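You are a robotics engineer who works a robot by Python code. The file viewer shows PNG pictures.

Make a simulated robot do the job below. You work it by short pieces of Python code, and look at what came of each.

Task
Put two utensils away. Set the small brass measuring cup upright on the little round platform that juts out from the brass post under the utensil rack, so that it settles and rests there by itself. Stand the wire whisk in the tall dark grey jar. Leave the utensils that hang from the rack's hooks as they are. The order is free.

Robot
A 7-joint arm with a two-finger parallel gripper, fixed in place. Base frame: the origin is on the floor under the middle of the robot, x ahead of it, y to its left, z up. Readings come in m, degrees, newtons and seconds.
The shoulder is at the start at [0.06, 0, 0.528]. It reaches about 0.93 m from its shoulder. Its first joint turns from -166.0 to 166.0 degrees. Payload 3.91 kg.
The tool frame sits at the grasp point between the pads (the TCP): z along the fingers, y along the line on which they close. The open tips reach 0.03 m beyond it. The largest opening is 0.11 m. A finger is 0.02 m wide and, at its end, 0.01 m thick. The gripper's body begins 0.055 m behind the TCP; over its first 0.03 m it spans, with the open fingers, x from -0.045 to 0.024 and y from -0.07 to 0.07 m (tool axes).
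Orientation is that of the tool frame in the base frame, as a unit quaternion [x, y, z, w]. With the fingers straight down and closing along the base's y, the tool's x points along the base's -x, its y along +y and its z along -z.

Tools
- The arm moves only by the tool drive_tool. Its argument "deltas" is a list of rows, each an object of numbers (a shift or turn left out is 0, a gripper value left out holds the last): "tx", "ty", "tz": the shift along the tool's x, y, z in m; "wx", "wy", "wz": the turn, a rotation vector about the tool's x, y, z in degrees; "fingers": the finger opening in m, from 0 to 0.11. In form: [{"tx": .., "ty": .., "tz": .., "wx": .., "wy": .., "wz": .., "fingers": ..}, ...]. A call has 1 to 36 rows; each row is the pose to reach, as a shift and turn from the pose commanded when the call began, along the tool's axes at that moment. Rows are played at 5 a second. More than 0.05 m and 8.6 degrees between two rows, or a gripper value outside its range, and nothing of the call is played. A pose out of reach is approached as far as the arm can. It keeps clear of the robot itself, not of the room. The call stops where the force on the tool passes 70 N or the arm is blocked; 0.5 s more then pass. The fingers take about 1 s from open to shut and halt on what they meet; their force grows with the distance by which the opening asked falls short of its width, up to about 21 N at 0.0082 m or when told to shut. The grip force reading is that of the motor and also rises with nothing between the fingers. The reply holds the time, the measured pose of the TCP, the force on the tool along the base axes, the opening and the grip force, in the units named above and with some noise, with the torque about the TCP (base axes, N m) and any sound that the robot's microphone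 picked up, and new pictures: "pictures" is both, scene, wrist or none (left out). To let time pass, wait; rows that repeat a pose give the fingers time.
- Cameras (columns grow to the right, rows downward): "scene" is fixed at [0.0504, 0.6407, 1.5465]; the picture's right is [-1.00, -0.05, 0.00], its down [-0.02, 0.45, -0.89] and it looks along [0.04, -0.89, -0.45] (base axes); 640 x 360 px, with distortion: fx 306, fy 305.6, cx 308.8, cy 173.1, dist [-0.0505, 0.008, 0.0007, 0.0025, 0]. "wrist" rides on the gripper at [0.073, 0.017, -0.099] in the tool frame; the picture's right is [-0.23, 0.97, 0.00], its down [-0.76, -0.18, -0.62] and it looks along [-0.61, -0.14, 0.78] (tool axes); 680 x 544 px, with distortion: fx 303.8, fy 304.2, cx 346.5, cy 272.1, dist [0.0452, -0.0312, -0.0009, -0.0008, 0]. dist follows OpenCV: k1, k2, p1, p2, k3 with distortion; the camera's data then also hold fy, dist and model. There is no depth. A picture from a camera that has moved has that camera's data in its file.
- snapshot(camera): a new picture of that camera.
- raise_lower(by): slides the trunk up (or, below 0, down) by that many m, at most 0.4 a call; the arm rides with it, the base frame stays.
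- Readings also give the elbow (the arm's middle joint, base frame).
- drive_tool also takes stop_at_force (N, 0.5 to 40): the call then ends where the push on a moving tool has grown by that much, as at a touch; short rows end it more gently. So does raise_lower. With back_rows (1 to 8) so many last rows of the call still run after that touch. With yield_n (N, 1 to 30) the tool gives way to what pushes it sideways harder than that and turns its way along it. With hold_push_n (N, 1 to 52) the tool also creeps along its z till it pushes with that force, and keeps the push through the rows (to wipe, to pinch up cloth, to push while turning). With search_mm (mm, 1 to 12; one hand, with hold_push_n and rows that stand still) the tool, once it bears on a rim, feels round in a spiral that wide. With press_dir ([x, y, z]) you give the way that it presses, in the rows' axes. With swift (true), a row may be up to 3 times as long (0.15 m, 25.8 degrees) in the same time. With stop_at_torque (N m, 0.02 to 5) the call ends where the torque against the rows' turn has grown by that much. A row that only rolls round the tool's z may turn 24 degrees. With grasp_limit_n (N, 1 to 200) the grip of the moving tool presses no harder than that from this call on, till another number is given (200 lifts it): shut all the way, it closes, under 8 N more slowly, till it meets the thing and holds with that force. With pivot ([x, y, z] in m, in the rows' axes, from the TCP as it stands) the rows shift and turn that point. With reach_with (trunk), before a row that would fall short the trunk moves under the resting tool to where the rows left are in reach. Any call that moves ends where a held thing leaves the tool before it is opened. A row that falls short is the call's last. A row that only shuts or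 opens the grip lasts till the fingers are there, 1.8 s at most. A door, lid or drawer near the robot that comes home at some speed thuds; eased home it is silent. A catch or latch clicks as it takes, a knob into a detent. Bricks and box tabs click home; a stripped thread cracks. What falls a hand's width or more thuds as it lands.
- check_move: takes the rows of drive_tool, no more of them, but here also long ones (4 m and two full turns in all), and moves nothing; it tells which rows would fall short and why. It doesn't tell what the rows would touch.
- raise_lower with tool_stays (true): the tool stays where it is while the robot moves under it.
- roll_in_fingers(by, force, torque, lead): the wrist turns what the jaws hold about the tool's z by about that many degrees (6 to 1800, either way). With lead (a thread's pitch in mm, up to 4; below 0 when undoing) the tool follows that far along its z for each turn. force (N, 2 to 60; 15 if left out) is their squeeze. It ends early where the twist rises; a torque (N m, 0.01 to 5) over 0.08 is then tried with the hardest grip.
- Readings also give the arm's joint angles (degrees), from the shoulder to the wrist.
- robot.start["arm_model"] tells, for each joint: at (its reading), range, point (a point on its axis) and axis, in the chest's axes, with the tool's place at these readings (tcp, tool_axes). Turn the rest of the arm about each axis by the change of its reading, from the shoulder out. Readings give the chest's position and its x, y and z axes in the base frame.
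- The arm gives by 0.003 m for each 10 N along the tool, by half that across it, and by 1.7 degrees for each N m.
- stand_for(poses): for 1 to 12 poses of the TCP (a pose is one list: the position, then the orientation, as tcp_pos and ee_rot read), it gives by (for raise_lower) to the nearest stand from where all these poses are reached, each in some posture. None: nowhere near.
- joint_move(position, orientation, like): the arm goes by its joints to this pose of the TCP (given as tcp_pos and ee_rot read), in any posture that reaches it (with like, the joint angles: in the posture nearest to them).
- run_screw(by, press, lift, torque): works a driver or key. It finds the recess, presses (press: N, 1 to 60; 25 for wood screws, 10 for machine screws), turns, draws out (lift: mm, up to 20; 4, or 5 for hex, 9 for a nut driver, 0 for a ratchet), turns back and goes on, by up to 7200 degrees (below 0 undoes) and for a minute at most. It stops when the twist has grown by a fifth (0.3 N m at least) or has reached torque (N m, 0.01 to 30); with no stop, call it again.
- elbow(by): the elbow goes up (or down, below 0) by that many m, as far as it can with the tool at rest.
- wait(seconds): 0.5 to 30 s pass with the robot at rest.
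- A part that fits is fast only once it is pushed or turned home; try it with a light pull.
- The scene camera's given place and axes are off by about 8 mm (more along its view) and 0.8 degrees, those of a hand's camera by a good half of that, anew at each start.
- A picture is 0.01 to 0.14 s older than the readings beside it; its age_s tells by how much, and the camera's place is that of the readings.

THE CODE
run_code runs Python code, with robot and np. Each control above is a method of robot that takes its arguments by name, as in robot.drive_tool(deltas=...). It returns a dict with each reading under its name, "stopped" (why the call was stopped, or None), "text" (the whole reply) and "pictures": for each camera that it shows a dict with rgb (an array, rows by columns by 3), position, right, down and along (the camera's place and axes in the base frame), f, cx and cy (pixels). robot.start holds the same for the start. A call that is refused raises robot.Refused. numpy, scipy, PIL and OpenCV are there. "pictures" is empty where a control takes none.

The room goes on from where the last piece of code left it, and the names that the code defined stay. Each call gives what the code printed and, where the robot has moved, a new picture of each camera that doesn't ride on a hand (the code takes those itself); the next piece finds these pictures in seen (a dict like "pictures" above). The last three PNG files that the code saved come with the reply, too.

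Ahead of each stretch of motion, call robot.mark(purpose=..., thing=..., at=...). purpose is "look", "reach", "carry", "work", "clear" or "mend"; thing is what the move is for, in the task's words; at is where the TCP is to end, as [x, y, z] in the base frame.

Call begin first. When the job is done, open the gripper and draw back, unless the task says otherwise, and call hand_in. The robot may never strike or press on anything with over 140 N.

Request:
begin()

```text
The code runs in /workdir/runs/start0.
t: 0.0
tcp_pos: [0.2272, -0.2224, 0.8313]
ee_rot: [0.001, 1.0, 0.0, 0.001]
wrist_force: [0.5, 0.1, -0.6]
moment: [0.03, 0.01, 0.03]
finger_gap: 0.1102
grasp_force: 0.0
joint angles: [35.4, -12.8, -12.8, 85.8, -2.9, 106.6, -48.7]
elbow: [0.0168, 0.0203, 0.8992]
trunk travel left (down, up): [-0.083, 0.107]
chest position: [-0.0011, -0.0001, 0.5277]
chest axes: [[1.0, 0.0, 0.0], [0.0, 1.0, -0.0004], [0.0, 0.0004, 1.0]]
at 0 s; pictures: scene
```

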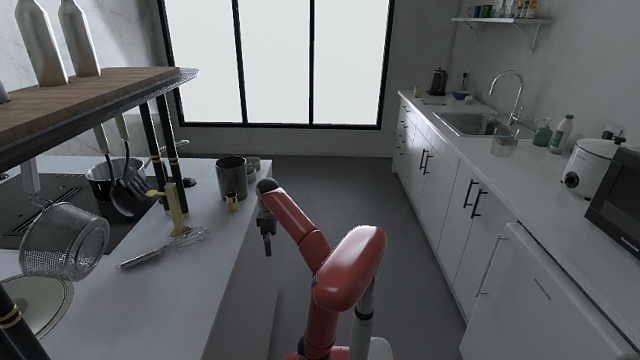

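```python
from PIL import Image
import cv2, json
print({k:v for k,v in robot.start.items() if k not in ('pictures',)})
s=robot.snapshot(camera='scene'); w=robot.snapshot(camera='wrist')
print(s['text']); print(w['text'])
S0=s['pictures']['scene']; W0=w['pictures']['wrist']
print({k:v for k,v in S0.items() if k!='rgb'}); print({k:v for k,v in W0.items() if k!='rgb'})
def crop(p,box,k,name):
    im=Image.fromarray(p['rgb'] if isinstance(p,dict) else p).crop(box); im=im.resize((im.width*k,im.height*k),Image.BICUBIC); im.save(name)
crop(S0,(100,130,300,290),6,'a.png')
crop(S0,(0,0,640,360),2,'b.png')
Image.fromarray(W0['rgb']).save('c.png')
```

```text
{'stopped': None, 'text': 't: 0.0\ntcp_pos: [0.2272, -0.2224, 0.8313]\nee_rot: [0.001, 1.0, 0.0, 0.001]\nwrist_force: [0.5, 0.1, -0.6]\nmoment: [0.03, 0.01, 0.03]\nfinger_gap: 0.1102\ngrasp_force: 0.0\njoint angles: [35.4, -12.8, -12.8, 85.8, -2.9, 106.6, -48.7]\nelbow: [0.0168, 0.0203, 0.8992]\ntrunk travel left (down, up): [-0.083, 0.107]\nchest position: [-0.0011, -0.0001, 0.5277]\nchest axes: [[1.0, 0.0, 0.0], [0.0, 1.0, -0.0004], [0.0, 0.0004, 1.0]]', 't': 0.0, 'tcp_pos': [0.2272, -0.2224, 0.8313], 'ee_rot': [0.001, 1.0, 0.0, 0.001], 'wrist_force': [0.5, 0.1, -0.6], 'moment': [0.03, 0.01, 0.03], 'finger_gap': 0.1102, 'grasp_force': 0.0, 'joint angles': [35.4, -12.8, -12.8, 85.8, -2.9, 106.6, -48.7], 'elbow': [0.0168, 0.0203, 0.8992], 'trunk travel left (down, up)': [-0.083, 0.107], 'chest position': [-0.0011, -0.0001, 0.5277], 'chest axes': [[1.0, 0.0, 0.0], [0.0, 1.0, -0.0004], [0.0, 0.0004, 1.0]], 'arm_model': {'at': [35.35, -12.76, -12.85, 85.81, -2.94, 106.63, -48.73], 'range': [[-164.0, 164.0], [-84.0, 118.0], [-147.0, 147.0], [2.0, 147.0], [-164.0, 164.0], [-115.0, 115.0], [-172.0, 172.0]], 'point': [[0.06, -0.0001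, -0.1673], [0.06, -0.0002, 0.0002], [0.0398, 0.0141, 0.1098], [0.0172, 0.0197, 0.3736], [0.0784, -0.0531, 0.4416], [0.227, -0.2224, 0.5087], [0.227, -0.2223, 0.4387]], 'axis': [[0.0, 0.0004, -1.0], [0.5786, 0.8156, 0.0003], [-0.1801, 0.1274, 0.9754], [0.741, 0.6697, 0.0493], [0.632, -0.7203, 0.2858], [0.7516, 0.6596, 0.0002], [-0.0001, 0.0005, -1.0]], 'slides': [False, False, False, False, False, False, False], 'tcp': [0.2269, -0.2223, 0.3037], 'tool_axes': [[-1.0, 0.0, 0.0001], [0.0, 1.0, 0.0005], [-0.0001, 0.0005, -1.0]]}}
taken
taken
{'position': array([0.0504, 0.6407, 1.5465]), 'right': array([-0.999 , -0.0456,  0.    ]), 'down': array([-0.0207,  0.4521, -0.8917]), 'along': array([ 0.0407, -0.8908, -0.4525]), 'f': 306.0, 'cx': 308.8, 'cy': 173.1, 'fy': 305.6, 'dist': array([-0.0505,  0.008 ,  0.0007,  0.0025,  0.    ]), 'model': 'radial', 'age_s': 0.113}
{'position': array([ 0.1539, -0.2045,  0.9295]), 'right': array([ 2.267e-01,  9.740e-01, -8.000e-04]), 'down': array([ 0.7621, -0.1769,  0.6229]), 'along': array([ 0.6065, -0.1418, -0.7824]), 'f': 303.8, 'cx': 346.5, 'cy': 272.1, 'fy': 304.2, 'dist': array([ 0.0452, -0.0312, -0.0009, -0.0008,  0.    ]), 'model': 'radial', 'age_s': 0.036}
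at 0 s; pictures: a.png, b.png, c.png
```

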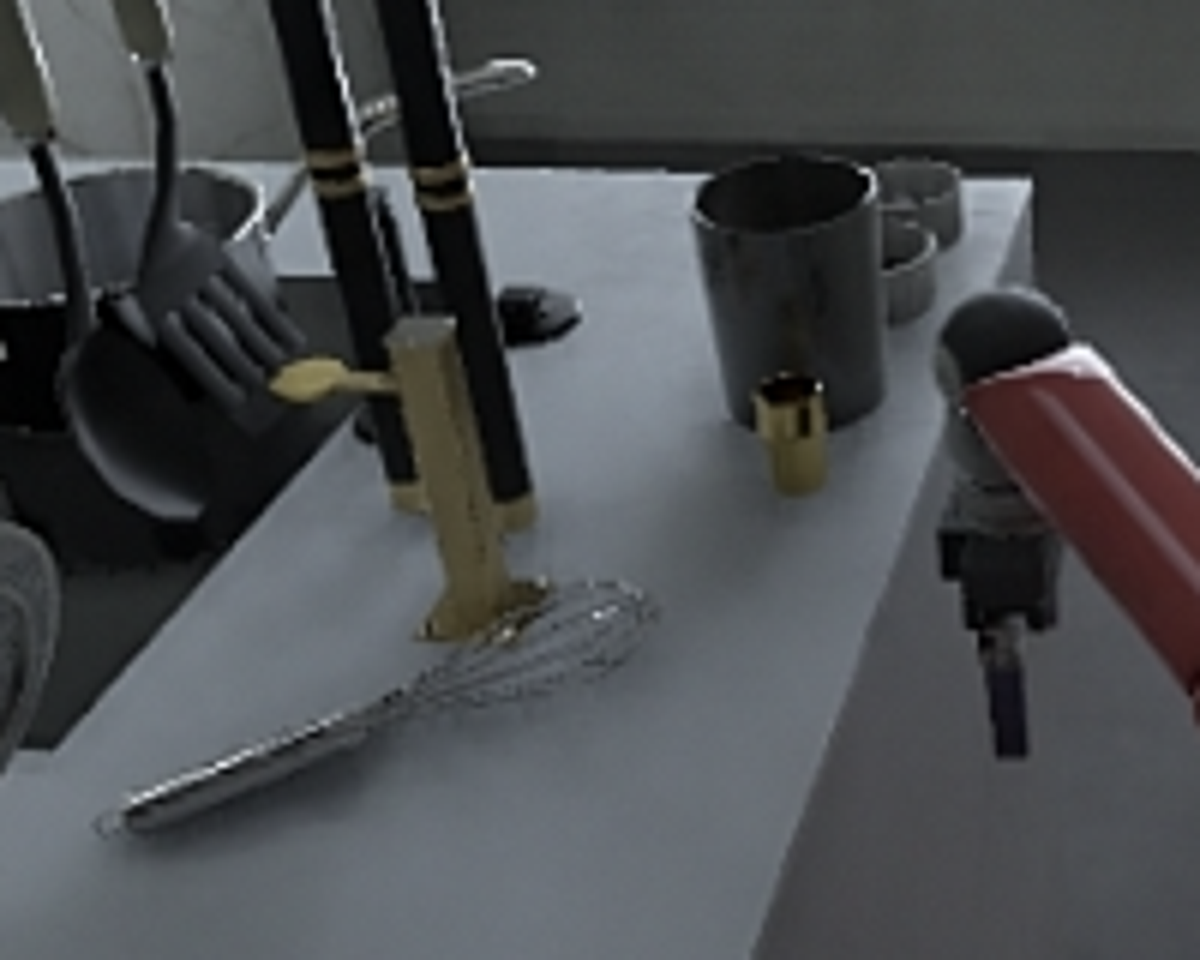

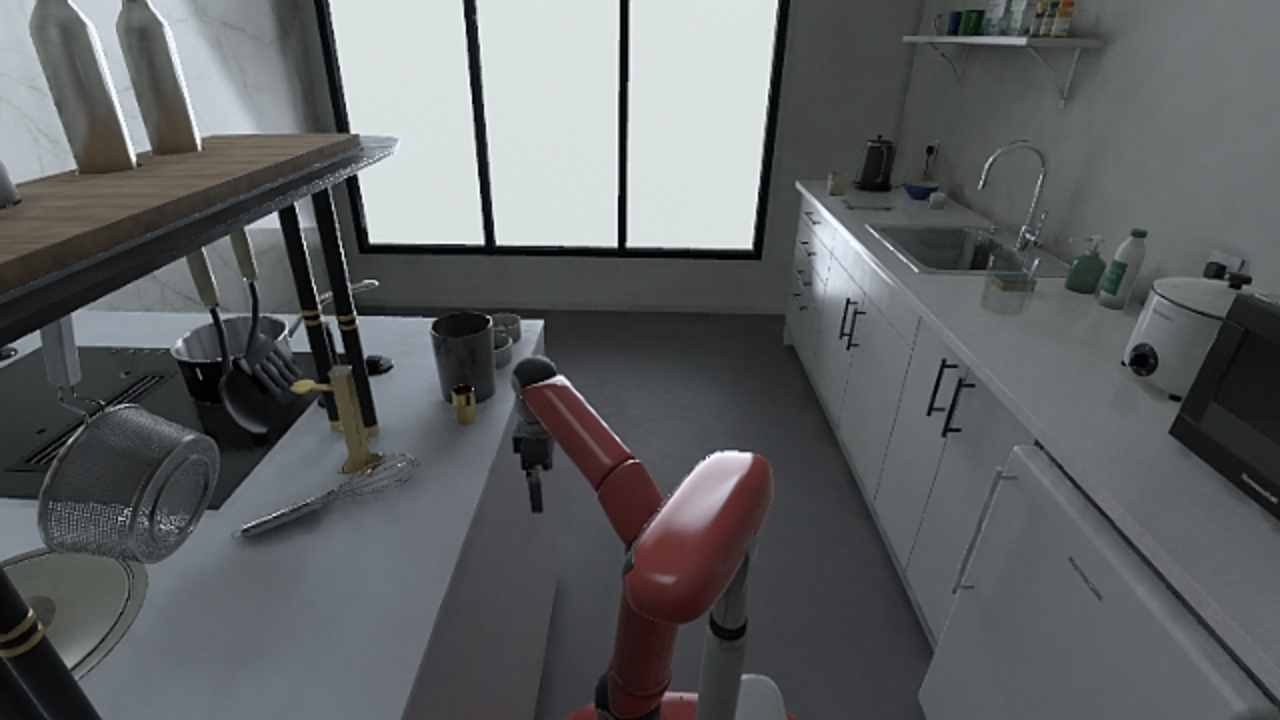

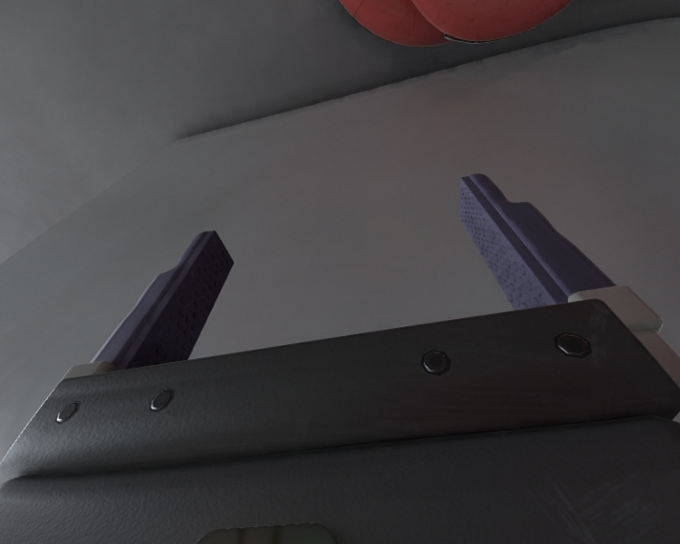

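```python
from scipy.spatial.transform import Rotation as Rot, Slerp
np.set_printoptions(precision=4,suppress=True)
def KK(p): return np.array([[p['f'],0,p['cx']],[0,p['fy'],p['cy']],[0,0,1.]])
def RR(p): return np.array([p['right'],p['down'],p['along']]).T
def ray(p,u,v):
    n=cv2.undistortPointsIter(np.array([[[u,v]]],float),KK(p),np.array(p['dist']),None,None,(3,50,1e-9))[0,0]
    d=RR(p)@np.array([n[0],n[1],1]); return d/np.linalg.norm(d)
def onz(p,u,v,z,ax=2):
    d=ray(p,u,v); o=np.array(p['position']); return o+d*(z-o[ax])/d[ax]
def proj(p,X):
    X=np.atleast_2d(np.array(X,float)); c=(X-p['position'])@RR(p)
    return cv2.projectPoints(c,np.zeros(3),np.zeros(3),KK(p),np.array(p['dist']))[0][:,0]
def tri(obs):
    A=np.zeros((3,3));b=np.zeros(3)
    for p,u,v in obs:
        d=ray(p,u,v);M=np.eye(3)-np.outer(d,d);A+=M;b+=M@p['position']
    X=np.linalg.solve(A,b)
    return X,[ (proj(p,X)[0]-[u,v]).round(1) for p,u,v in obs]
def avg(cam,n=8):
    ps=[robot.snapshot(camera=cam)['pictures'][cam] for i in range(n)]
    p=dict(ps[-1]); p['rgb']=np.mean([q['rgb'].astype(float) for q in ps],0).round().astype(np.uint8)
    for k in('position','right','down','along'): p[k]=np.mean([q[k] for q in ps],0)
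    return p
def crop(p,box,k,name,gam=1.0,pts=None,step=10):
    a=(p['rgb'] if isinstance(p,dict) else p)
    a=(255*(a/255.)**gam).astype(np.uint8)
    im=Image.fromarray(a).crop(box); im=np.array(im.resize((im.width*k,im.height*k),Image.BICUBIC))
    for u in range((box[0]+step-1)//step*step,box[2],step):
        x=int((u-box[0]+.5)*k); cv2.line(im,(x,0),(x,6),(255,255,0),1); cv2.putText(im,str(u),(x-12,18),0,0.38,(255,255,0),1)
    for v in range((box[1]+step-1)//step*step,box[3],step):
        y=int((v-box[1]+.5)*k); cv2.line(im,(0,y),(6,y),(255,255,0),1); cv2.putText(im,str(v),(8,y+4),0,0.38,(255,255,0),1)
    if pts is not None:
        for u,v in pts: 
            if abs(u)<5000 and abs(v)<5000: cv2.circle(im,(int((u-box[0]+.5)*k),int((v-box[1]+.5)*k)),1,(255,0,0),-1)
    Image.fromarray(im).save(name)
S0=avg('scene',12)
print('floor corner wrist',onz(W0,175,138,0),onz(W0,400,80,0),onz(W0,600,28,0))
print('floor corner scene',onz(S0,278,290,0))
for z in (0.8,0.85,0.9):
    print(z,onz(S0,271.5,159.5,z),onz(S0,225,289,z),onz(S0,201,359,z))
print(proj(S0,[[0.2272,-0.2224,0.8313],[0.2272,-0.2224+.055,0.8013]]))
crop(S0,(130,160,210,250),11,'a.png',0.7)
crop(S0,(200,140,290,230),11,'b.png',0.7)
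crop(S0,(0,40,320,360),4,'c.png',0.7,step=20)
```

```text
floor corner wrist [ 0.2869 -0.7398 -0.    ] [ 0.2903 -0.0951  0.    ] [0.2901 0.383  0.    ]
floor corner scene [ 0.3116 -0.7421  0.    ]
0.8 [ 0.3463 -0.9968  0.8   ] [ 0.3418 -0.0214  0.8   ] [0.3391 0.2023 0.8   ]
0.85 [ 0.3265 -0.8871  0.85  ] [0.3223 0.023  0.85  ] [0.3198 0.2316 0.85  ]
0.9 [ 0.3067 -0.7774  0.9   ] [0.3028 0.0673 0.9   ] [0.3005 0.261  0.9   ]
[[270.789  240.6467]
 [268.883  257.5499]]
at 0 s; pictures: a.png, b.png, c.png
```

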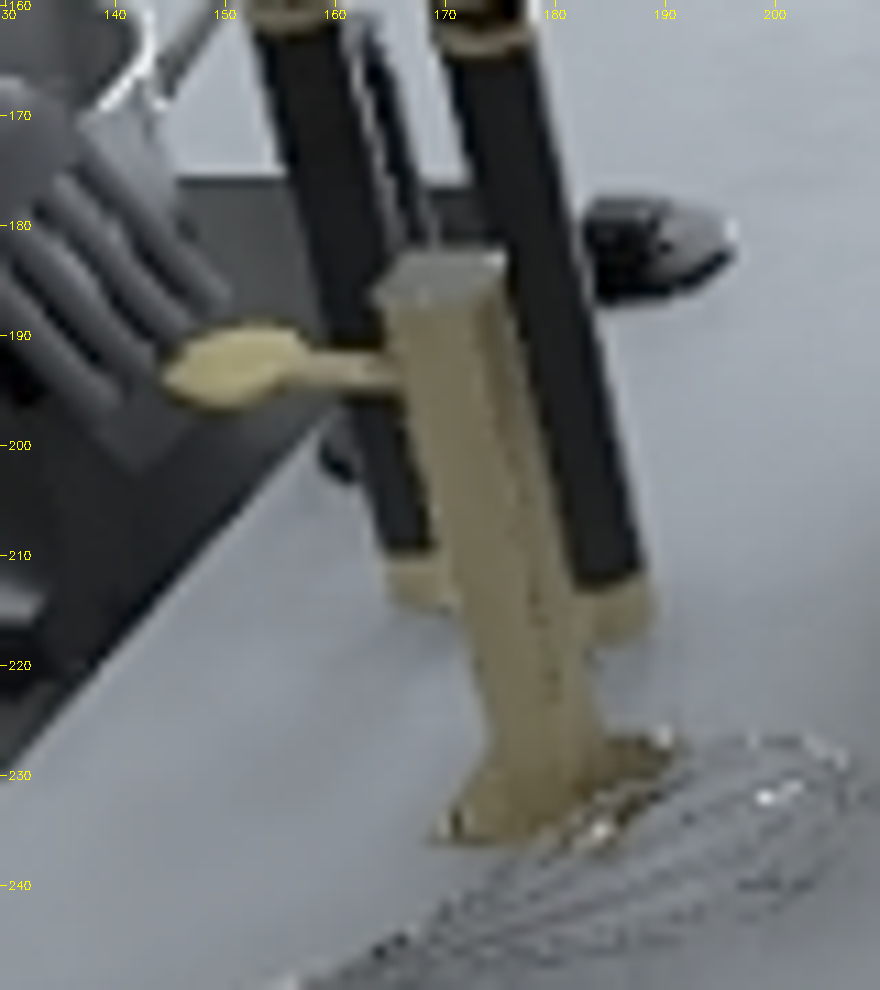

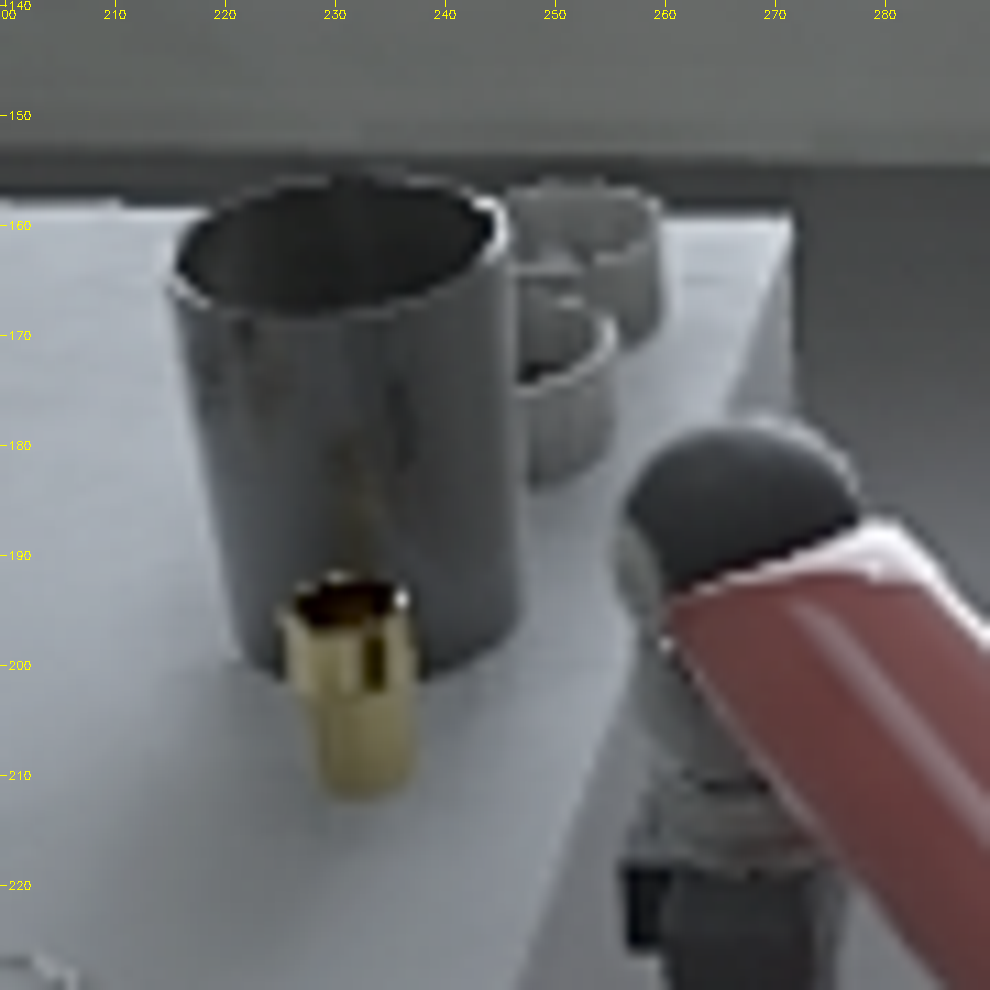

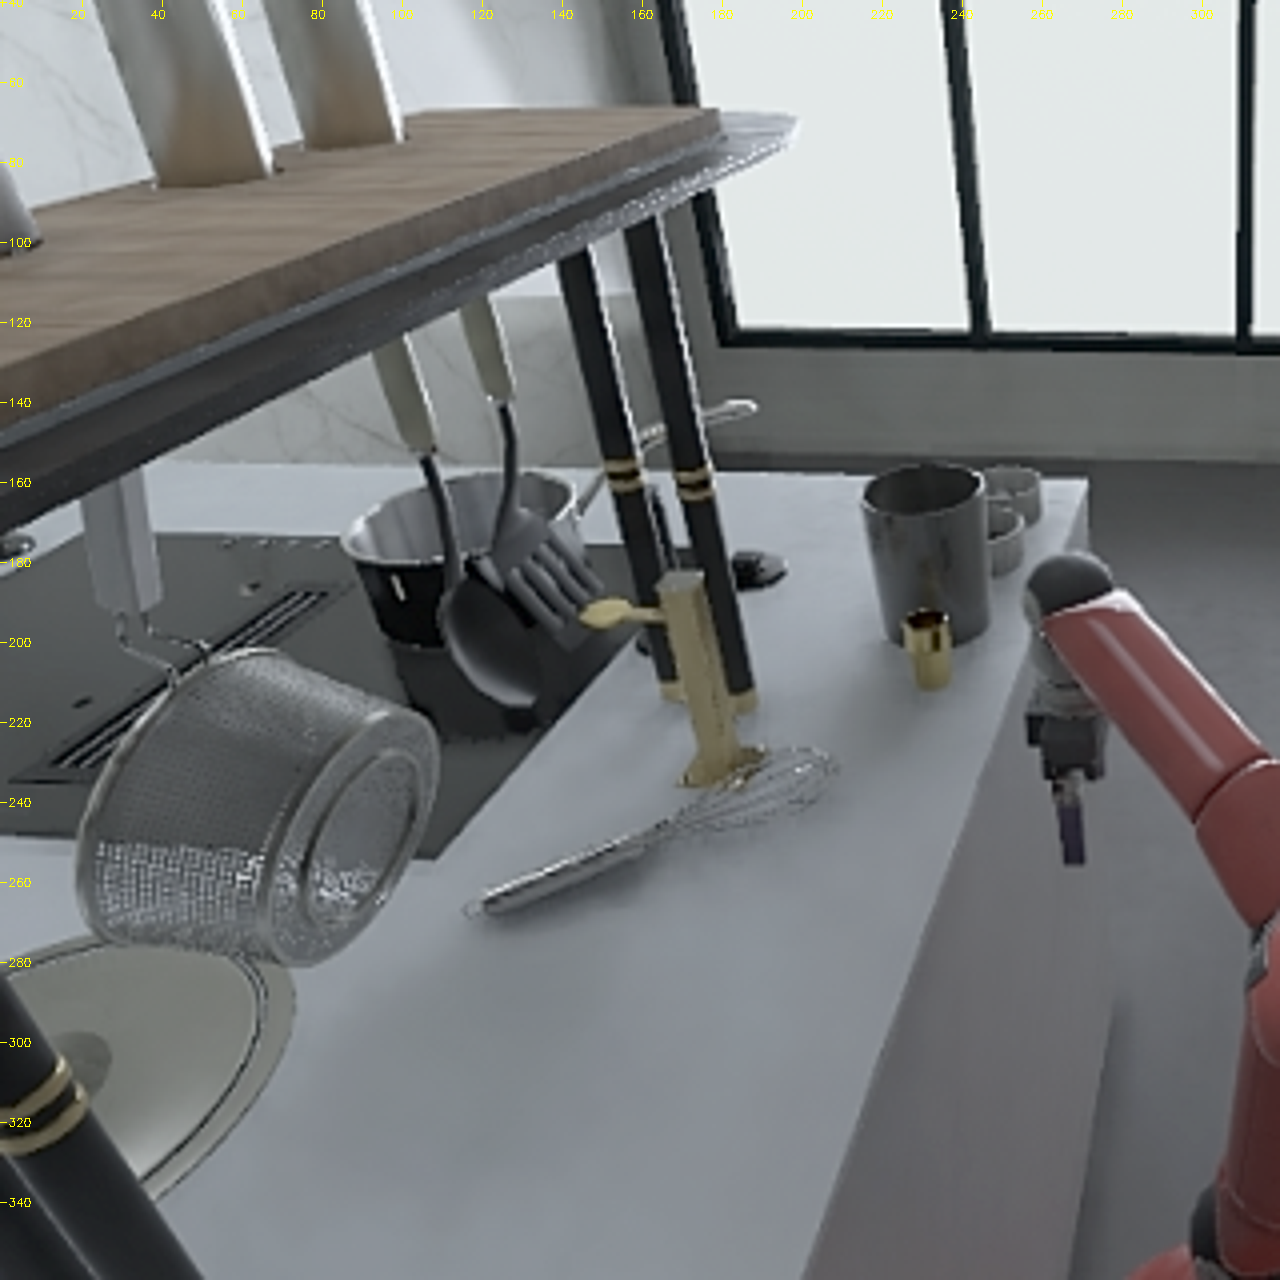

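```python
H=0.915
def height(p,base,u,v):
    zs=np.arange(0.85,1.6,0.001); X=np.c_[np.full_like(zs,base[0]),np.full_like(zs,base[1]),zs]
    e=np.linalg.norm(proj(p,X)-[u,v],axis=1); i=e.argmin(); return zs[i].round(3),e[i].round(1)
for n,(u,v),top in [('cup',(232.5,209.5),(231,194)),('jar',(234,195.5),(230.5,162)),('post',(180,231.5),(169.6,185)),('leg1',(185,215.5),(160,95)),('leg2',(168.5,213),(143,103))]:
    b=onz(S0,u+1,v+2,H); print(n,b,height(S0,b,top[0]+1,top[1]+2), 'mm/px',(b-S0['position'])@S0['along']/306*1000)
for n,(u,v),h in [('whisk end',(119,266),.01),('ring',(115,267),0.01),('neck',(167,246),.02),('tip',(209,230),.03)]:
    print(n,onz(S0,u+1,v+2,H+h))
b=onz(S0,181,233.5,H)
print('platform',onz(S0,152,195,b[1],1),onz(S0,145.5,196,b[1],1),onz(S0,158.5,194,b[1],1))
for z in (1.35,1.4,1.42): print(z,onz(S0,199,70,z),onz(S0,179,67,z),onz(S0,0,132,z),onz(S0,0,160,z),onz(S0,105,67,z))
for x in (.55,.6,.65): print(x,'sieve',onz(S0,65,240,x,0),'ladle',onz(S0,125,200,x,0),'spat',onz(S0,135,183,x,0))
```

```text
cup [ 0.3693 -0.2785  0.915 ] (np.float64(0.981), np.float64(0.6)) mm/px 3.652054384505607
jar [ 0.3893 -0.3759  0.915 ] (np.float64(1.061), np.float64(0.8)) mm/px 3.9384235191544903
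post [ 0.5105 -0.1412  0.915 ] (np.float64(1.091), np.float64(0.7)) mm/px 3.2712069950656284
leg1 [ 0.5305 -0.2317  0.915 ] (np.float64(1.345), np.float64(0.9)) mm/px 3.5373720146317122
leg2 [ 0.5976 -0.2436  0.915 ] (np.float64(1.318), np.float64(1.2)) mm/px 3.5809396452575895
whisk end [0.6144 0.035  0.925 ]
ring [0.6236 0.0396 0.925 ]
neck [ 0.5067 -0.0458  0.935 ]
tip [ 0.3987 -0.1169  0.945 ]
platform [ 0.5754 -0.1412  1.0617] [ 0.5979 -0.1412  1.0573] [ 0.5531 -0.1412  1.066 ]
1.35 [ 0.6009 -0.7339  1.35  ] [ 0.7384 -0.8363  1.35  ] [0.7226 0.0926 1.35  ] [0.58   0.2285 1.35  ] [ 1.1434 -0.875   1.35  ]
1.4 [ 0.4609 -0.3841  1.4   ] [ 0.5633 -0.4605  1.4   ] [0.5515 0.232  1.4   ] [0.4453 0.3334 1.4   ] [ 0.8653 -0.4893  1.4   ]
1.42 [ 0.4048 -0.2442  1.42  ] [ 0.4933 -0.3102  1.42  ] [0.4831 0.2878 1.42  ] [0.3914 0.3754 1.42  ] [ 0.754  -0.3351  1.42  ]
0.55 sieve [0.55   0.2069 1.168 ] ladle [0.55   0.0115 1.1391] spat [ 0.55   -0.0447  1.1579]
0.6 sieve [0.6    0.1634 1.1302] ladle [ 0.6    -0.0514  1.0983] spat [ 0.6    -0.1133  1.119 ]
0.65 sieve [0.65   0.12   1.0923] ladle [ 0.65   -0.1144  1.0575] spat [ 0.65   -0.1819  1.0801]
at 0 s; pictures: none, as the robot has not moved
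```

```python
from scipy.optimize import least_squares
AM=robot.start['arm_model']
AP=np.array(AM['point']);AA=np.array(AM['axis']);AA/=np.linalg.norm(AA,axis=1)[:,None];Q0=np.array(AM['at']);RG=np.array(AM['range'])
def fk(q,chest):
    R=np.eye(3);t=np.zeros(3);pts=[]
    for i in range(7):
        pts.append(R@AP[i]+t)
        Ri=Rot.from_rotvec(AA[i]*np.radians(q[i]-Q0[i])).as_matrix()
        t=t+R@(AP[i]-Ri@AP[i]);R=R@Ri
    return R@np.array(AM['tcp'])+t+chest, R@np.array(AM['tool_axes']).T, np.array(pts)+chest
def ik(p,R,q0,chest):
    def f(q):
        a,b,_=fk(q,chest)
        return np.r_[(a-p)*1000,Rot.from_matrix(b@R.T).as_rotvec()*300,(q-q0)*0.02]
    r=least_squares(f,np.clip(q0,RG[:,0]+.01,RG[:,1]-.01),bounds=(RG[:,0],RG[:,1]));return r.x,np.linalg.norm(r.fun[:6])
def Rz(a): return Rot.from_euler('z',a,degrees=True).as_matrix()
def Ry(a): return Rot.from_euler('y',a,degrees=True).as_matrix()
def Rx(a): return Rot.from_euler('x',a,degrees=True).as_matrix()
D0=np.diag([-1.,1,-1])
def Rlow(az,tilt,roll=0): return Rz(az)@Rx(roll)@Ry(-tilt)@D0     # camera on near/low side; tilt forward from straight down
def Rup(az,pitch): return Rz(az)@Ry(-(90-pitch))@np.diag([1.,-1,-1])  # camera on top; pitch below horizontal
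last=robot.start
def pose(r=None):
    r=r or last; return np.array(r['tcp_pos']),Rot.from_quat(r['ee_rot']).as_matrix()
p0,R0=pose()
# gripper outline in tool frame
WT=dict(W0); WT['position']=R0.T@(W0['position']-p0)
for k in('right','down','along'): WT[k]=R0.T@W0[k]
print(WT['position'])
for uv in [(62,380),(600,299),(632,287),(568,294),(70,367),(112,365)]: print(uv,onz(WT,*uv,-0.055))
for uv in [(215,231),(234,262),(461,179),(460,212),(203,233),(482,174)]: print(uv,onz(WT,*uv,0.03))
def sim(keys,q,chest,n=8):
    for (pa,Ra),(pb,Rb) in zip(keys[:-1],keys[1:]):
        sl=Slerp([0,1],Rot.from_matrix([Ra,Rb])); em=0
        for s in np.linspace(0,1,n+1)[1:]:
            q,e=ik(np.array(pa)*(1-s)+np.array(pb)*s,sl(s).as_matrix(),q,chest); em=max(em,e)
        pts=fk(q,chest)[2]
        print(np.round(pb,3),'q',q.round(0),'err',round(em,1),'elbow',pts[3].round(2),'wrist',pts[5].round(2))
    return q
ch=np.array([0,0,0.63])
keys=[(p0+[0,0,.102],R0),([.33,-.17,1.12],Rlow(15,45)),([.45,-.03,1.06],Rlow(30,25,-10)),([.52,-.035,.95],Rlow(35,15,-12)),([.47,-.02,1.1],Rlow(35,15,-12)),([.39,-.376,1.22],Rup(-75,15)),([.39,-.376,1.07],Rup(-75,30)),([.36,-.22,1.07],Rup(-75,35)),([.37,-.28,.955],Rup(-70,35)),([.42,-.2,1.15],Rup(-30,35)),([.575,-.14,1.15],Rup(-10,35)),([.575,-.14,1.10],Rup(-10,35))]
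sim(keys,Q0,ch)
```

```text
[ 0.0731  0.0178 -0.0983]
(62, 380) [ 0.0221 -0.0667 -0.055 ]
(600, 299) [ 0.0223  0.0561 -0.055 ]
(632, 287) [ 0.0242  0.0611 -0.055 ]
(568, 294) [ 0.025   0.0499 -0.055 ]
(70, 367) [ 0.0263 -0.0604 -0.055 ]
(112, 365) [ 0.0248 -0.0501 -0.055 ]
(215, 231) [ 0.0129 -0.0615  0.03  ]
(234, 262) [-0.0063 -0.061   0.03  ]
(461, 179) [0.0127 0.0543 0.03  ]
(460, 212) [-0.0032  0.054   0.03  ]
(203, 233) [ 0.0131 -0.0677  0.03  ]
(482, 174) [0.0129 0.0629 0.03  ]
[ 0.33 -0.17  1.12] q [ 33.  -4. -21.  52.  42. 107. -47.] err 0.0 elbow [ 0.06 -0.02  1.01] wrist [ 0.19 -0.21  1.27]
[ 0.45 -0.03  1.06] q [ 14.   2.   6.  51.   8. 102. -37.] err 0.0 elbow [ 0.11 -0.01  1.  ] wrist [ 0.36 -0.05  1.24]
[ 0.52  -0.035  0.95 ] q [ 11.   6.   7.  65.  -1.  89. -40.] err 0.0 elbow [ 0.14 -0.01  1.  ] wrist [ 0.45 -0.03  1.14]
[ 0.47 -0.02  1.1 ] q [  3.  13.  -0.  30.   0. 115. -39.] err 29.0 elbow [ 0.18 -0.01  0.99] wrist [ 0.38 -0.02  1.27]
[ 0.39  -0.376  1.22 ] q [  23.   24.  -57.   12.    7.   78. -163.] err 55.9 elbow [ 0.2  -0.1   0.96] wrist [ 0.34 -0.18  1.27]
[ 0.39  -0.376  1.07 ] q [ -28.    3.  -67.   66.  -32.   63. -142.] err 0.0 elbow [ 0.11 -0.02  1.  ] wrist [ 0.34 -0.2   1.17]
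[ 0.36 -0.22  1.07] q [ -34.  -14.  -32.   75.  -60.   93. -120.] err 0.0 elbow [ 0.02 -0.05  1.  ] wrist [ 0.32 -0.06  1.19]
[ 0.37  -0.28   0.955] q [ -33.  -22.  -38.   99.  -64.   74. -112.] err 0.0 elbow [-0.02 -0.08  0.99] wrist [ 0.31 -0.12  1.07]
[ 0.42 -0.2   1.15] q [ -67.  -15.  -59.   51.  -40.   84. -162.] err 0.0 elbow [ 0.06 -0.09  1.  ] wrist [ 0.27 -0.12  1.27]
[ 0.575 -0.14   1.15 ] q [-143.  -33.  -66.   22.  -90.   94. -172.] err 11.7 elbow [ 0.23 -0.09  0.95] wrist [ 0.4  -0.11  1.26]
[ 0.575 -0.14   1.1  ] q [-126.  -39.  -57.   46.  -86.   92. -160.] err 7.3 elbow [ 0.22 -0.16  0.93] wrist [ 0.41 -0.11  1.22]
at 0 s; pictures: none, as the robot has not moved
```

```python
def quat(R): return list(Rot.from_matrix(R).as_quat())
keys=[(p0+[0,0,.102],R0),([.27,-.19,1.09],Rlow(-10,48)),([.325,-.228,1.025],Rlow(-48,50)),([.37,-.28,.96],Rlow(-48,50)),([.37,-.26,1.06],Rlow(-45,50)),([.45,-.1,1.17],Rlow(-30,50)),([.575,-.14,1.15],Rlow(-30,50)),([.575,-.14,1.105],Rlow(-30,50)),([.45,-.05,1.15],Rlow(-10,45)),([.52,-.035,.95],Rlow(35,15,-12)),([.42,-.05,1.1],Rlow(35,15,-12)),([.39,-.376,1.2],Rup(-75,15)),([.39,-.376,1.07],Rup(-75,30))]
sim(keys,Q0,ch)
print(robot.stand_for(poses=[list(map(float,p))+quat(R) for p,R in keys[1:]])['text'])
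for p,R in keys[1:]: print(p,robot.stand_for(poses=[list(map(float,p))+quat(R)])['text'])
```

```text
[ 0.27 -0.19  1.09] q [ 35. -21. -16.  74.  24.  88. -34.] err 0.0 elbow [-0.03  0.05  0.99] wrist [ 0.12 -0.16  1.23]
[ 0.325 -0.228  1.025] q [ 56. -24.  11.  90.   2.  63.   4.] err 0.0 elbow [0.   0.1  0.99] wrist [ 0.22 -0.11  1.16]
[ 0.37 -0.28  0.96] q [ 57. -18.  12.  98.   0.  49.   5.] err 0.0 elbow [0.02 0.07 1.  ] wrist [ 0.26 -0.16  1.09]
[ 0.37 -0.26  1.06] q [ 56. -13.  13.  76.   1.  67.   3.] err 0.0 elbow [0.04 0.04 1.  ] wrist [ 0.26 -0.15  1.19]
[ 0.45 -0.1   1.17] q [ 27.   9.  37.  26. -34. 100.  17.] err 0.0 elbow [ 0.15 -0.02  0.99] wrist [ 0.31 -0.02  1.3 ]
[ 0.575 -0.14   1.15 ] q [ 14.  25.  27.  12. -38.  93.  15.] err 26.8 elbow [ 0.25 -0.03  0.95] wrist [ 0.42 -0.06  1.25]
[ 0.575 -0.14   1.105] q [ 19.  20.  23.  27. -30.  87.  18.] err 22.8 elbow [ 0.22 -0.04  0.97] wrist [ 0.44 -0.06  1.24]
[ 0.45 -0.05  1.15] q [28.  4. 28. 35. -8. 97.  4.] err 0.0 elbow [ 0.12 -0.01  1.  ] wrist [ 0.31 -0.02  1.3 ]
[ 0.52  -0.035  0.95 ] q [ 29.   7.  29.  65.  -4.  89. -38.] err 0.0 elbow [ 0.14 -0.02  1.  ] wrist [ 0.45 -0.03  1.14]
[ 0.42 -0.05  1.1 ] q [ 18.   6.  11.  38.   0. 115. -43.] err 19.8 elbow [ 0.13 -0.02  1.  ] wrist [ 0.34 -0.05  1.28]
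[ 0.39  -0.376  1.2  ] q [  -1.   15.  -62.   37.  -12.   65. -158.] err 43.3 elbow [ 0.18 -0.03  0.99] wrist [ 0.34 -0.18  1.25]
[ 0.39  -0.376  1.07 ] q [ -25.    3.  -65.   66.  -33.   63. -142.] err 0.0 elbow [ 0.1  -0.02  1.  ] wrist [ 0.34 -0.2   1.17]
by: None
[0.27, -0.19, 1.09] by: 0.1
[0.325, -0.228, 1.025] by: 0.1
[0.37, -0.28, 0.96] by: 0.1
[0.37, -0.26, 1.06] by: 0.1
[0.45, -0.1, 1.17] by: None
[0.575, -0.14, 1.15] by: None
[0.575, -0.14, 1.105] by: None
[0.45, -0.05, 1.15] by: None
[0.52, -0.035, 0.95] by: 0.1
[0.42, -0.05, 1.1] by: None
[0.39, -0.376, 1.2] by: None
[0.39, -0.376, 1.07] by: 0.1
at 0 s; pictures: scene
```

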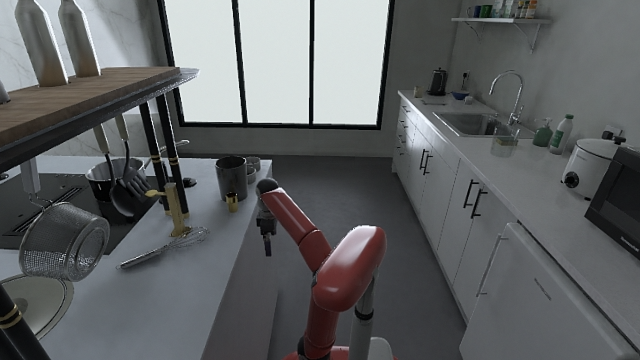

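```python
for q4 in (2,5,10,20,30,40,50,60):
    q=Q0.copy();q[3]=q4;P=fk(q,ch)[2];print(q4,np.linalg.norm(P[5]-P[1]).round(4),end='; ')
print()
def sf(p,R): return robot.stand_for(poses=[list(map(float,p))+quat(R)])['text'][4:]
for az in (20,0,-20,-40):
    for z in (1.11,1.14,1.16):
        print('low',az,z,[(t,sf([.575,-.14,z],Rlow(az,t))) for t in (55,60,65,70,80)])
for z in (1.17,1.2,1.23):
    print('jar',z,[(t,sf([.39,-.376,z],Rup(-65,t))) for t in (0,10,20,30)])
```

```text
2 0.7213; 5 0.7227; 10 0.7239; 20 0.7223; 30 0.7152; 40 0.7027; 50 0.6848; 60 0.6617; 
low 20 1.11 [(55, 'None'), (60, 'None'), (65, 'None'), (70, '0.1'), (80, '0.1')]
low 20 1.14 [(55, 'None'), (60, 'None'), (65, 'None'), (70, 'None'), (80, '0.1')]
low 20 1.16 [(55, 'None'), (60, 'None'), (65, 'None'), (70, 'None'), (80, '0.1')]
low 0 1.11 [(55, 'None'), (60, 'None'), (65, '0.1'), (70, '0.1'), (80, '0.1')]
low 0 1.14 [(55, 'None'), (60, 'None'), (65, 'None'), (70, '0.1'), (80, '0.1')]
low 0 1.16 [(55, 'None'), (60, 'None'), (65, 'None'), (70, 'None'), (80, '0.1')]
low -20 1.11 [(55, 'None'), (60, '0.1'), (65, '0.1'), (70, '0.1'), (80, '0.1')]
low -20 1.14 [(55, 'None'), (60, 'None'), (65, 'None'), (70, '0.1'), (80, '0.1')]
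low -20 1.16 [(55, 'None'), (60, 'None'), (65, 'None'), (70, 'None'), (80, '0.1')]
low -40 1.11 [(55, 'None'), (60, 'None'), (65, '0.1'), (70, '0.1'), (80, '0.1')]
low -40 1.14 [(55, 'None'), (60, 'None'), (65, 'None'), (70, 'None'), (80, '0.1')]
low -40 1.16 [(55, 'None'), (60, 'None'), (65, 'None'), (70, 'None'), (80, '0.1')]
jar 1.17 [(0, '0.1'), (10, '0.1'), (20, 'None'), (30, 'None')]
jar 1.2 [(0, '0.1'), (10, '0.1'), (20, 'None'), (30, 'None')]
jar 1.23 [(0, '0.1'), (10, 'None'), (20, 'None'), (30, 'None')]
at 0 s; pictures: scene
```

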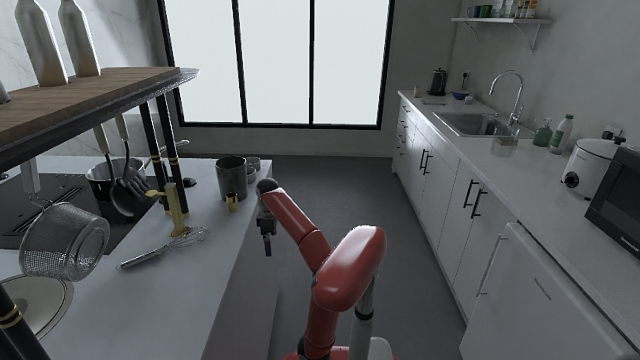

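```python
robot.mark(purpose='reach',thing='small brass measuring cup',at=[0.37,-0.28,0.965])
last=robot.raise_lower(by=0.107); print(last['text'])
W1=avg('wrist',4); S1=avg('scene',8)
Image.fromarray(W1['rgb']).save('a.png')
crop(S1,(200,130,340,260),7,'b.png',0.7,pts=proj(S1,[W1['position'],last['tcp_pos']]))
```

```text
t: 1.8
tcp_pos: [0.2266, -0.221, 0.9384]
ee_rot: [0.001, 1.0, 0.0, 0.001]
wrist_force: [0.0, 0.0, 0.6]
moment: [0.01, -0.01, 0.0]
finger_gap: 0.1102
grasp_force: 0.0
joint angles: [35.2, -12.8, -12.8, 85.9, -3.0, 106.6, -48.6]
elbow: [0.0175, 0.0195, 1.0085]
trunk travel left (down, up): [-0.19, 0.0]
chest position: [-0.0014, 0.0002, 0.635]
chest axes: [[1.0, 0.0, 0.0], [0.0, 1.0, -0.0004], [0.0, 0.0004, 1.0]]
at 2 s; pictures: scene, a.png, b.png
```

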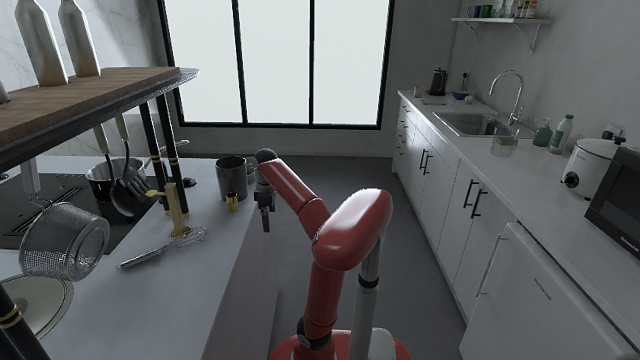

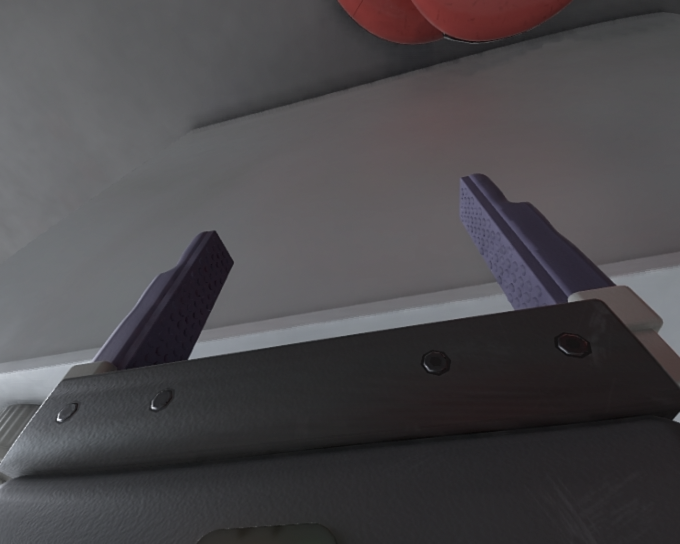

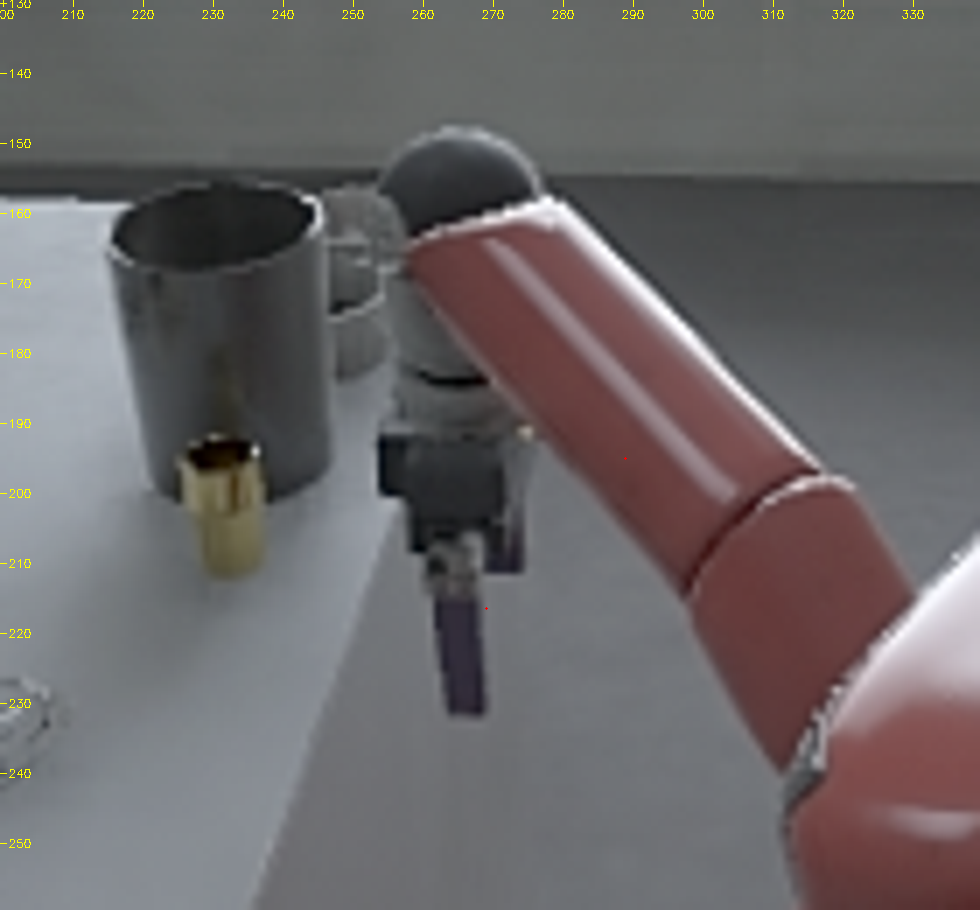

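```python
from scipy.interpolate import PchipInterpolator, CubicSpline
from scipy.spatial.transform import RotationSpline
ch=np.array(last['chest position'])
for uv in [(0,372),(400,298),(660,268)]: print(onz(W1,*uv,0.29,0))
def rows_of(path,fing=None):
    p,R=pose(); rows=[]
    for i,(a,B) in enumerate(path):
        t=R.T@(np.array(a)-p); w=Rot.from_matrix(R.T@B).as_rotvec(degrees=True)
        d=dict(tx=t[0],ty=t[1],tz=t[2],wx=w[0],wy=w[1],wz=w[2])
        if fing is not None: d['fingers']=fing[i] if hasattr(fing,'__len__') else fing
        rows.append({k:float(v) for k,v in d.items()})
    return rows
def plan(keys,v=0.03,w=6.5,start=None):
    ks=[start or pose()]+[(np.array(a,float),B) for a,B in keys]
    T=[0]
    for (a,A),(b,B) in zip(ks[:-1],ks[1:]):
        T.append(T[-1]+max(np.linalg.norm(b-a)/v,np.degrees(Rot.from_matrix(A.T@B).magnitude())/w,0.3))
    P=PchipInterpolator(T,np.array([k[0] for k in ks]))
    Q=[Rot.from_matrix(k[1]).as_quat() for k in ks]
    for i in range(1,len(Q)):
        if Q[i]@Q[i-1]<0: Q[i]=-Q[i]
    QI=PchipInterpolator(T,np.array(Q))
    n=max(2,int(np.ceil(T[-1]))+1)
    while True:
        wt=np.ones(n)
        if n>=4: wt[0]=wt[-1]=0.5
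        if n>=8: wt[0]=wt[-1]=0.35; wt[1]=wt[-2]=0.75
        ts=np.cumsum(wt)/wt.sum()*T[-1]
        path=[(P(t),Rot.from_quat(QI(t)).as_matrix()) for t in ts]
        full=[ks[0]]+path
        if all(np.linalg.norm(b[0]-a[0])<0.047 and np.degrees(Rot.from_matrix(a[1].T@b[1]).magnitude())<8.2 for a,b in zip(full[:-1],full[1:])): return path
        n+=1
def show(r):
    print({k:r.get(k) for k in ('stopped','t','tcp_pos','ee_rot','wrist_force','moment','finger_gap','grasp_force','joint angles','elbow','chest position')})
    ex=[l for l in r['text'].split('\n') if l.split(':')[0] not in robot.start]
    if ex: print(ex)
def go(keys,fing=None,v=0.03,w=6.5,**kw):
    global last
    path=plan(keys,v,w); assert len(path)<=36,len(path)
    last=robot.drive_tool(deltas=rows_of(path,fing),**kw); show(last)
    p,R=pose(); print('rows',len(path),'err',p-path[-1][0],Rot.from_matrix(R@path[-1][1].T).as_rotvec(degrees=True))
    return last
def chk(keys): print(robot.check_move(deltas=rows_of(keys))['text'])
for t in (50,55,60,65):
    print('tilt',t)
    chk([([.27,-.19,1.07],Rlow(-10,t)),([.37,-.28,.965],Rlow(-45,t)),([.45,-.1,1.14],Rlow(-25,t)),([.575,-.14,1.11],Rlow(-25,t)),([.575,-.14,1.13],Rlow(-25,t)),([.575,-.14,1.16],Rlow(-25,t))])
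```

```text
[ 0.29   -0.5023  0.9039]
[ 0.29   -0.2021  0.8955]
[ 0.29   -0.064   0.9054]
tilt 50
would fall short: row 5, 6 (row 5: the arm is stretched; short by 0.012 m and 0.0 degrees; no clear posture reaches the last pose from here; it does with the tool turned by [-13.0, -27.0, 0.0] degrees about the base axes; with reach_with the robot looks for a place from which the rows are in reach)
tilt 55
would fall short: row 6 (row 6: the arm is stretched; short by 0.021 m and 0.0 degrees; no clear posture reaches the last pose from here; it does with the tool turned by [2.0, -24.0, 17.0] degrees about the base axes; with reach_with the robot looks for a place from which the rows are in reach)
tilt 60
every row is in reach
tilt 65
every row is in reach
at 2 s; pictures: scene
```

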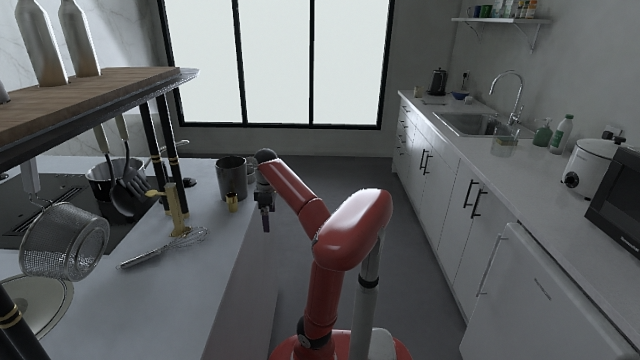

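```python
robot.mark(purpose='reach',thing='small brass measuring cup',at=[0.37,-0.28,0.965])
go([([.24,-.22,1.0],Rlow(-2,24)),([.27,-.215,1.06],Rlow(-8,55))],fing=0.075)
W2=avg('wrist',4); S2=avg('scene',8); P2=pose()
crop(W2,(0,0,680,400),2,'a.png',0.8,step=20)
crop(S2,(200,120,340,250),7,'b.png',0.7,pts=proj(S2,[W2['position'],last['tcp_pos']]))
```

```text
{'stopped': None, 't': 4.3, 'tcp_pos': [0.2689, -0.2151, 1.0596], 'ee_rot': [0.063, 0.885, -0.033, 0.46], 'wrist_force': [0.5, -0.3, 0.4], 'moment': [-0.01, 0.02, 0.01], 'finger_gap': 0.075, 'grasp_force': 0.1, 'joint angles': [34.6, -24.4, -20.5, 86.3, 30.3, 77.4, -44.2], 'elbow': [-0.0478, 0.0579, 0.9909], 'chest position': [-0.0018, 0.0004, 0.635]}
["joints allow a turn about the tool's z of: [230.0, -200.0]"]
rows 10 err [-0.0011 -0.0001 -0.0004] [-0.0157  0.0726 -0.157 ]
at 4 s; pictures: scene, a.png, b.png
```

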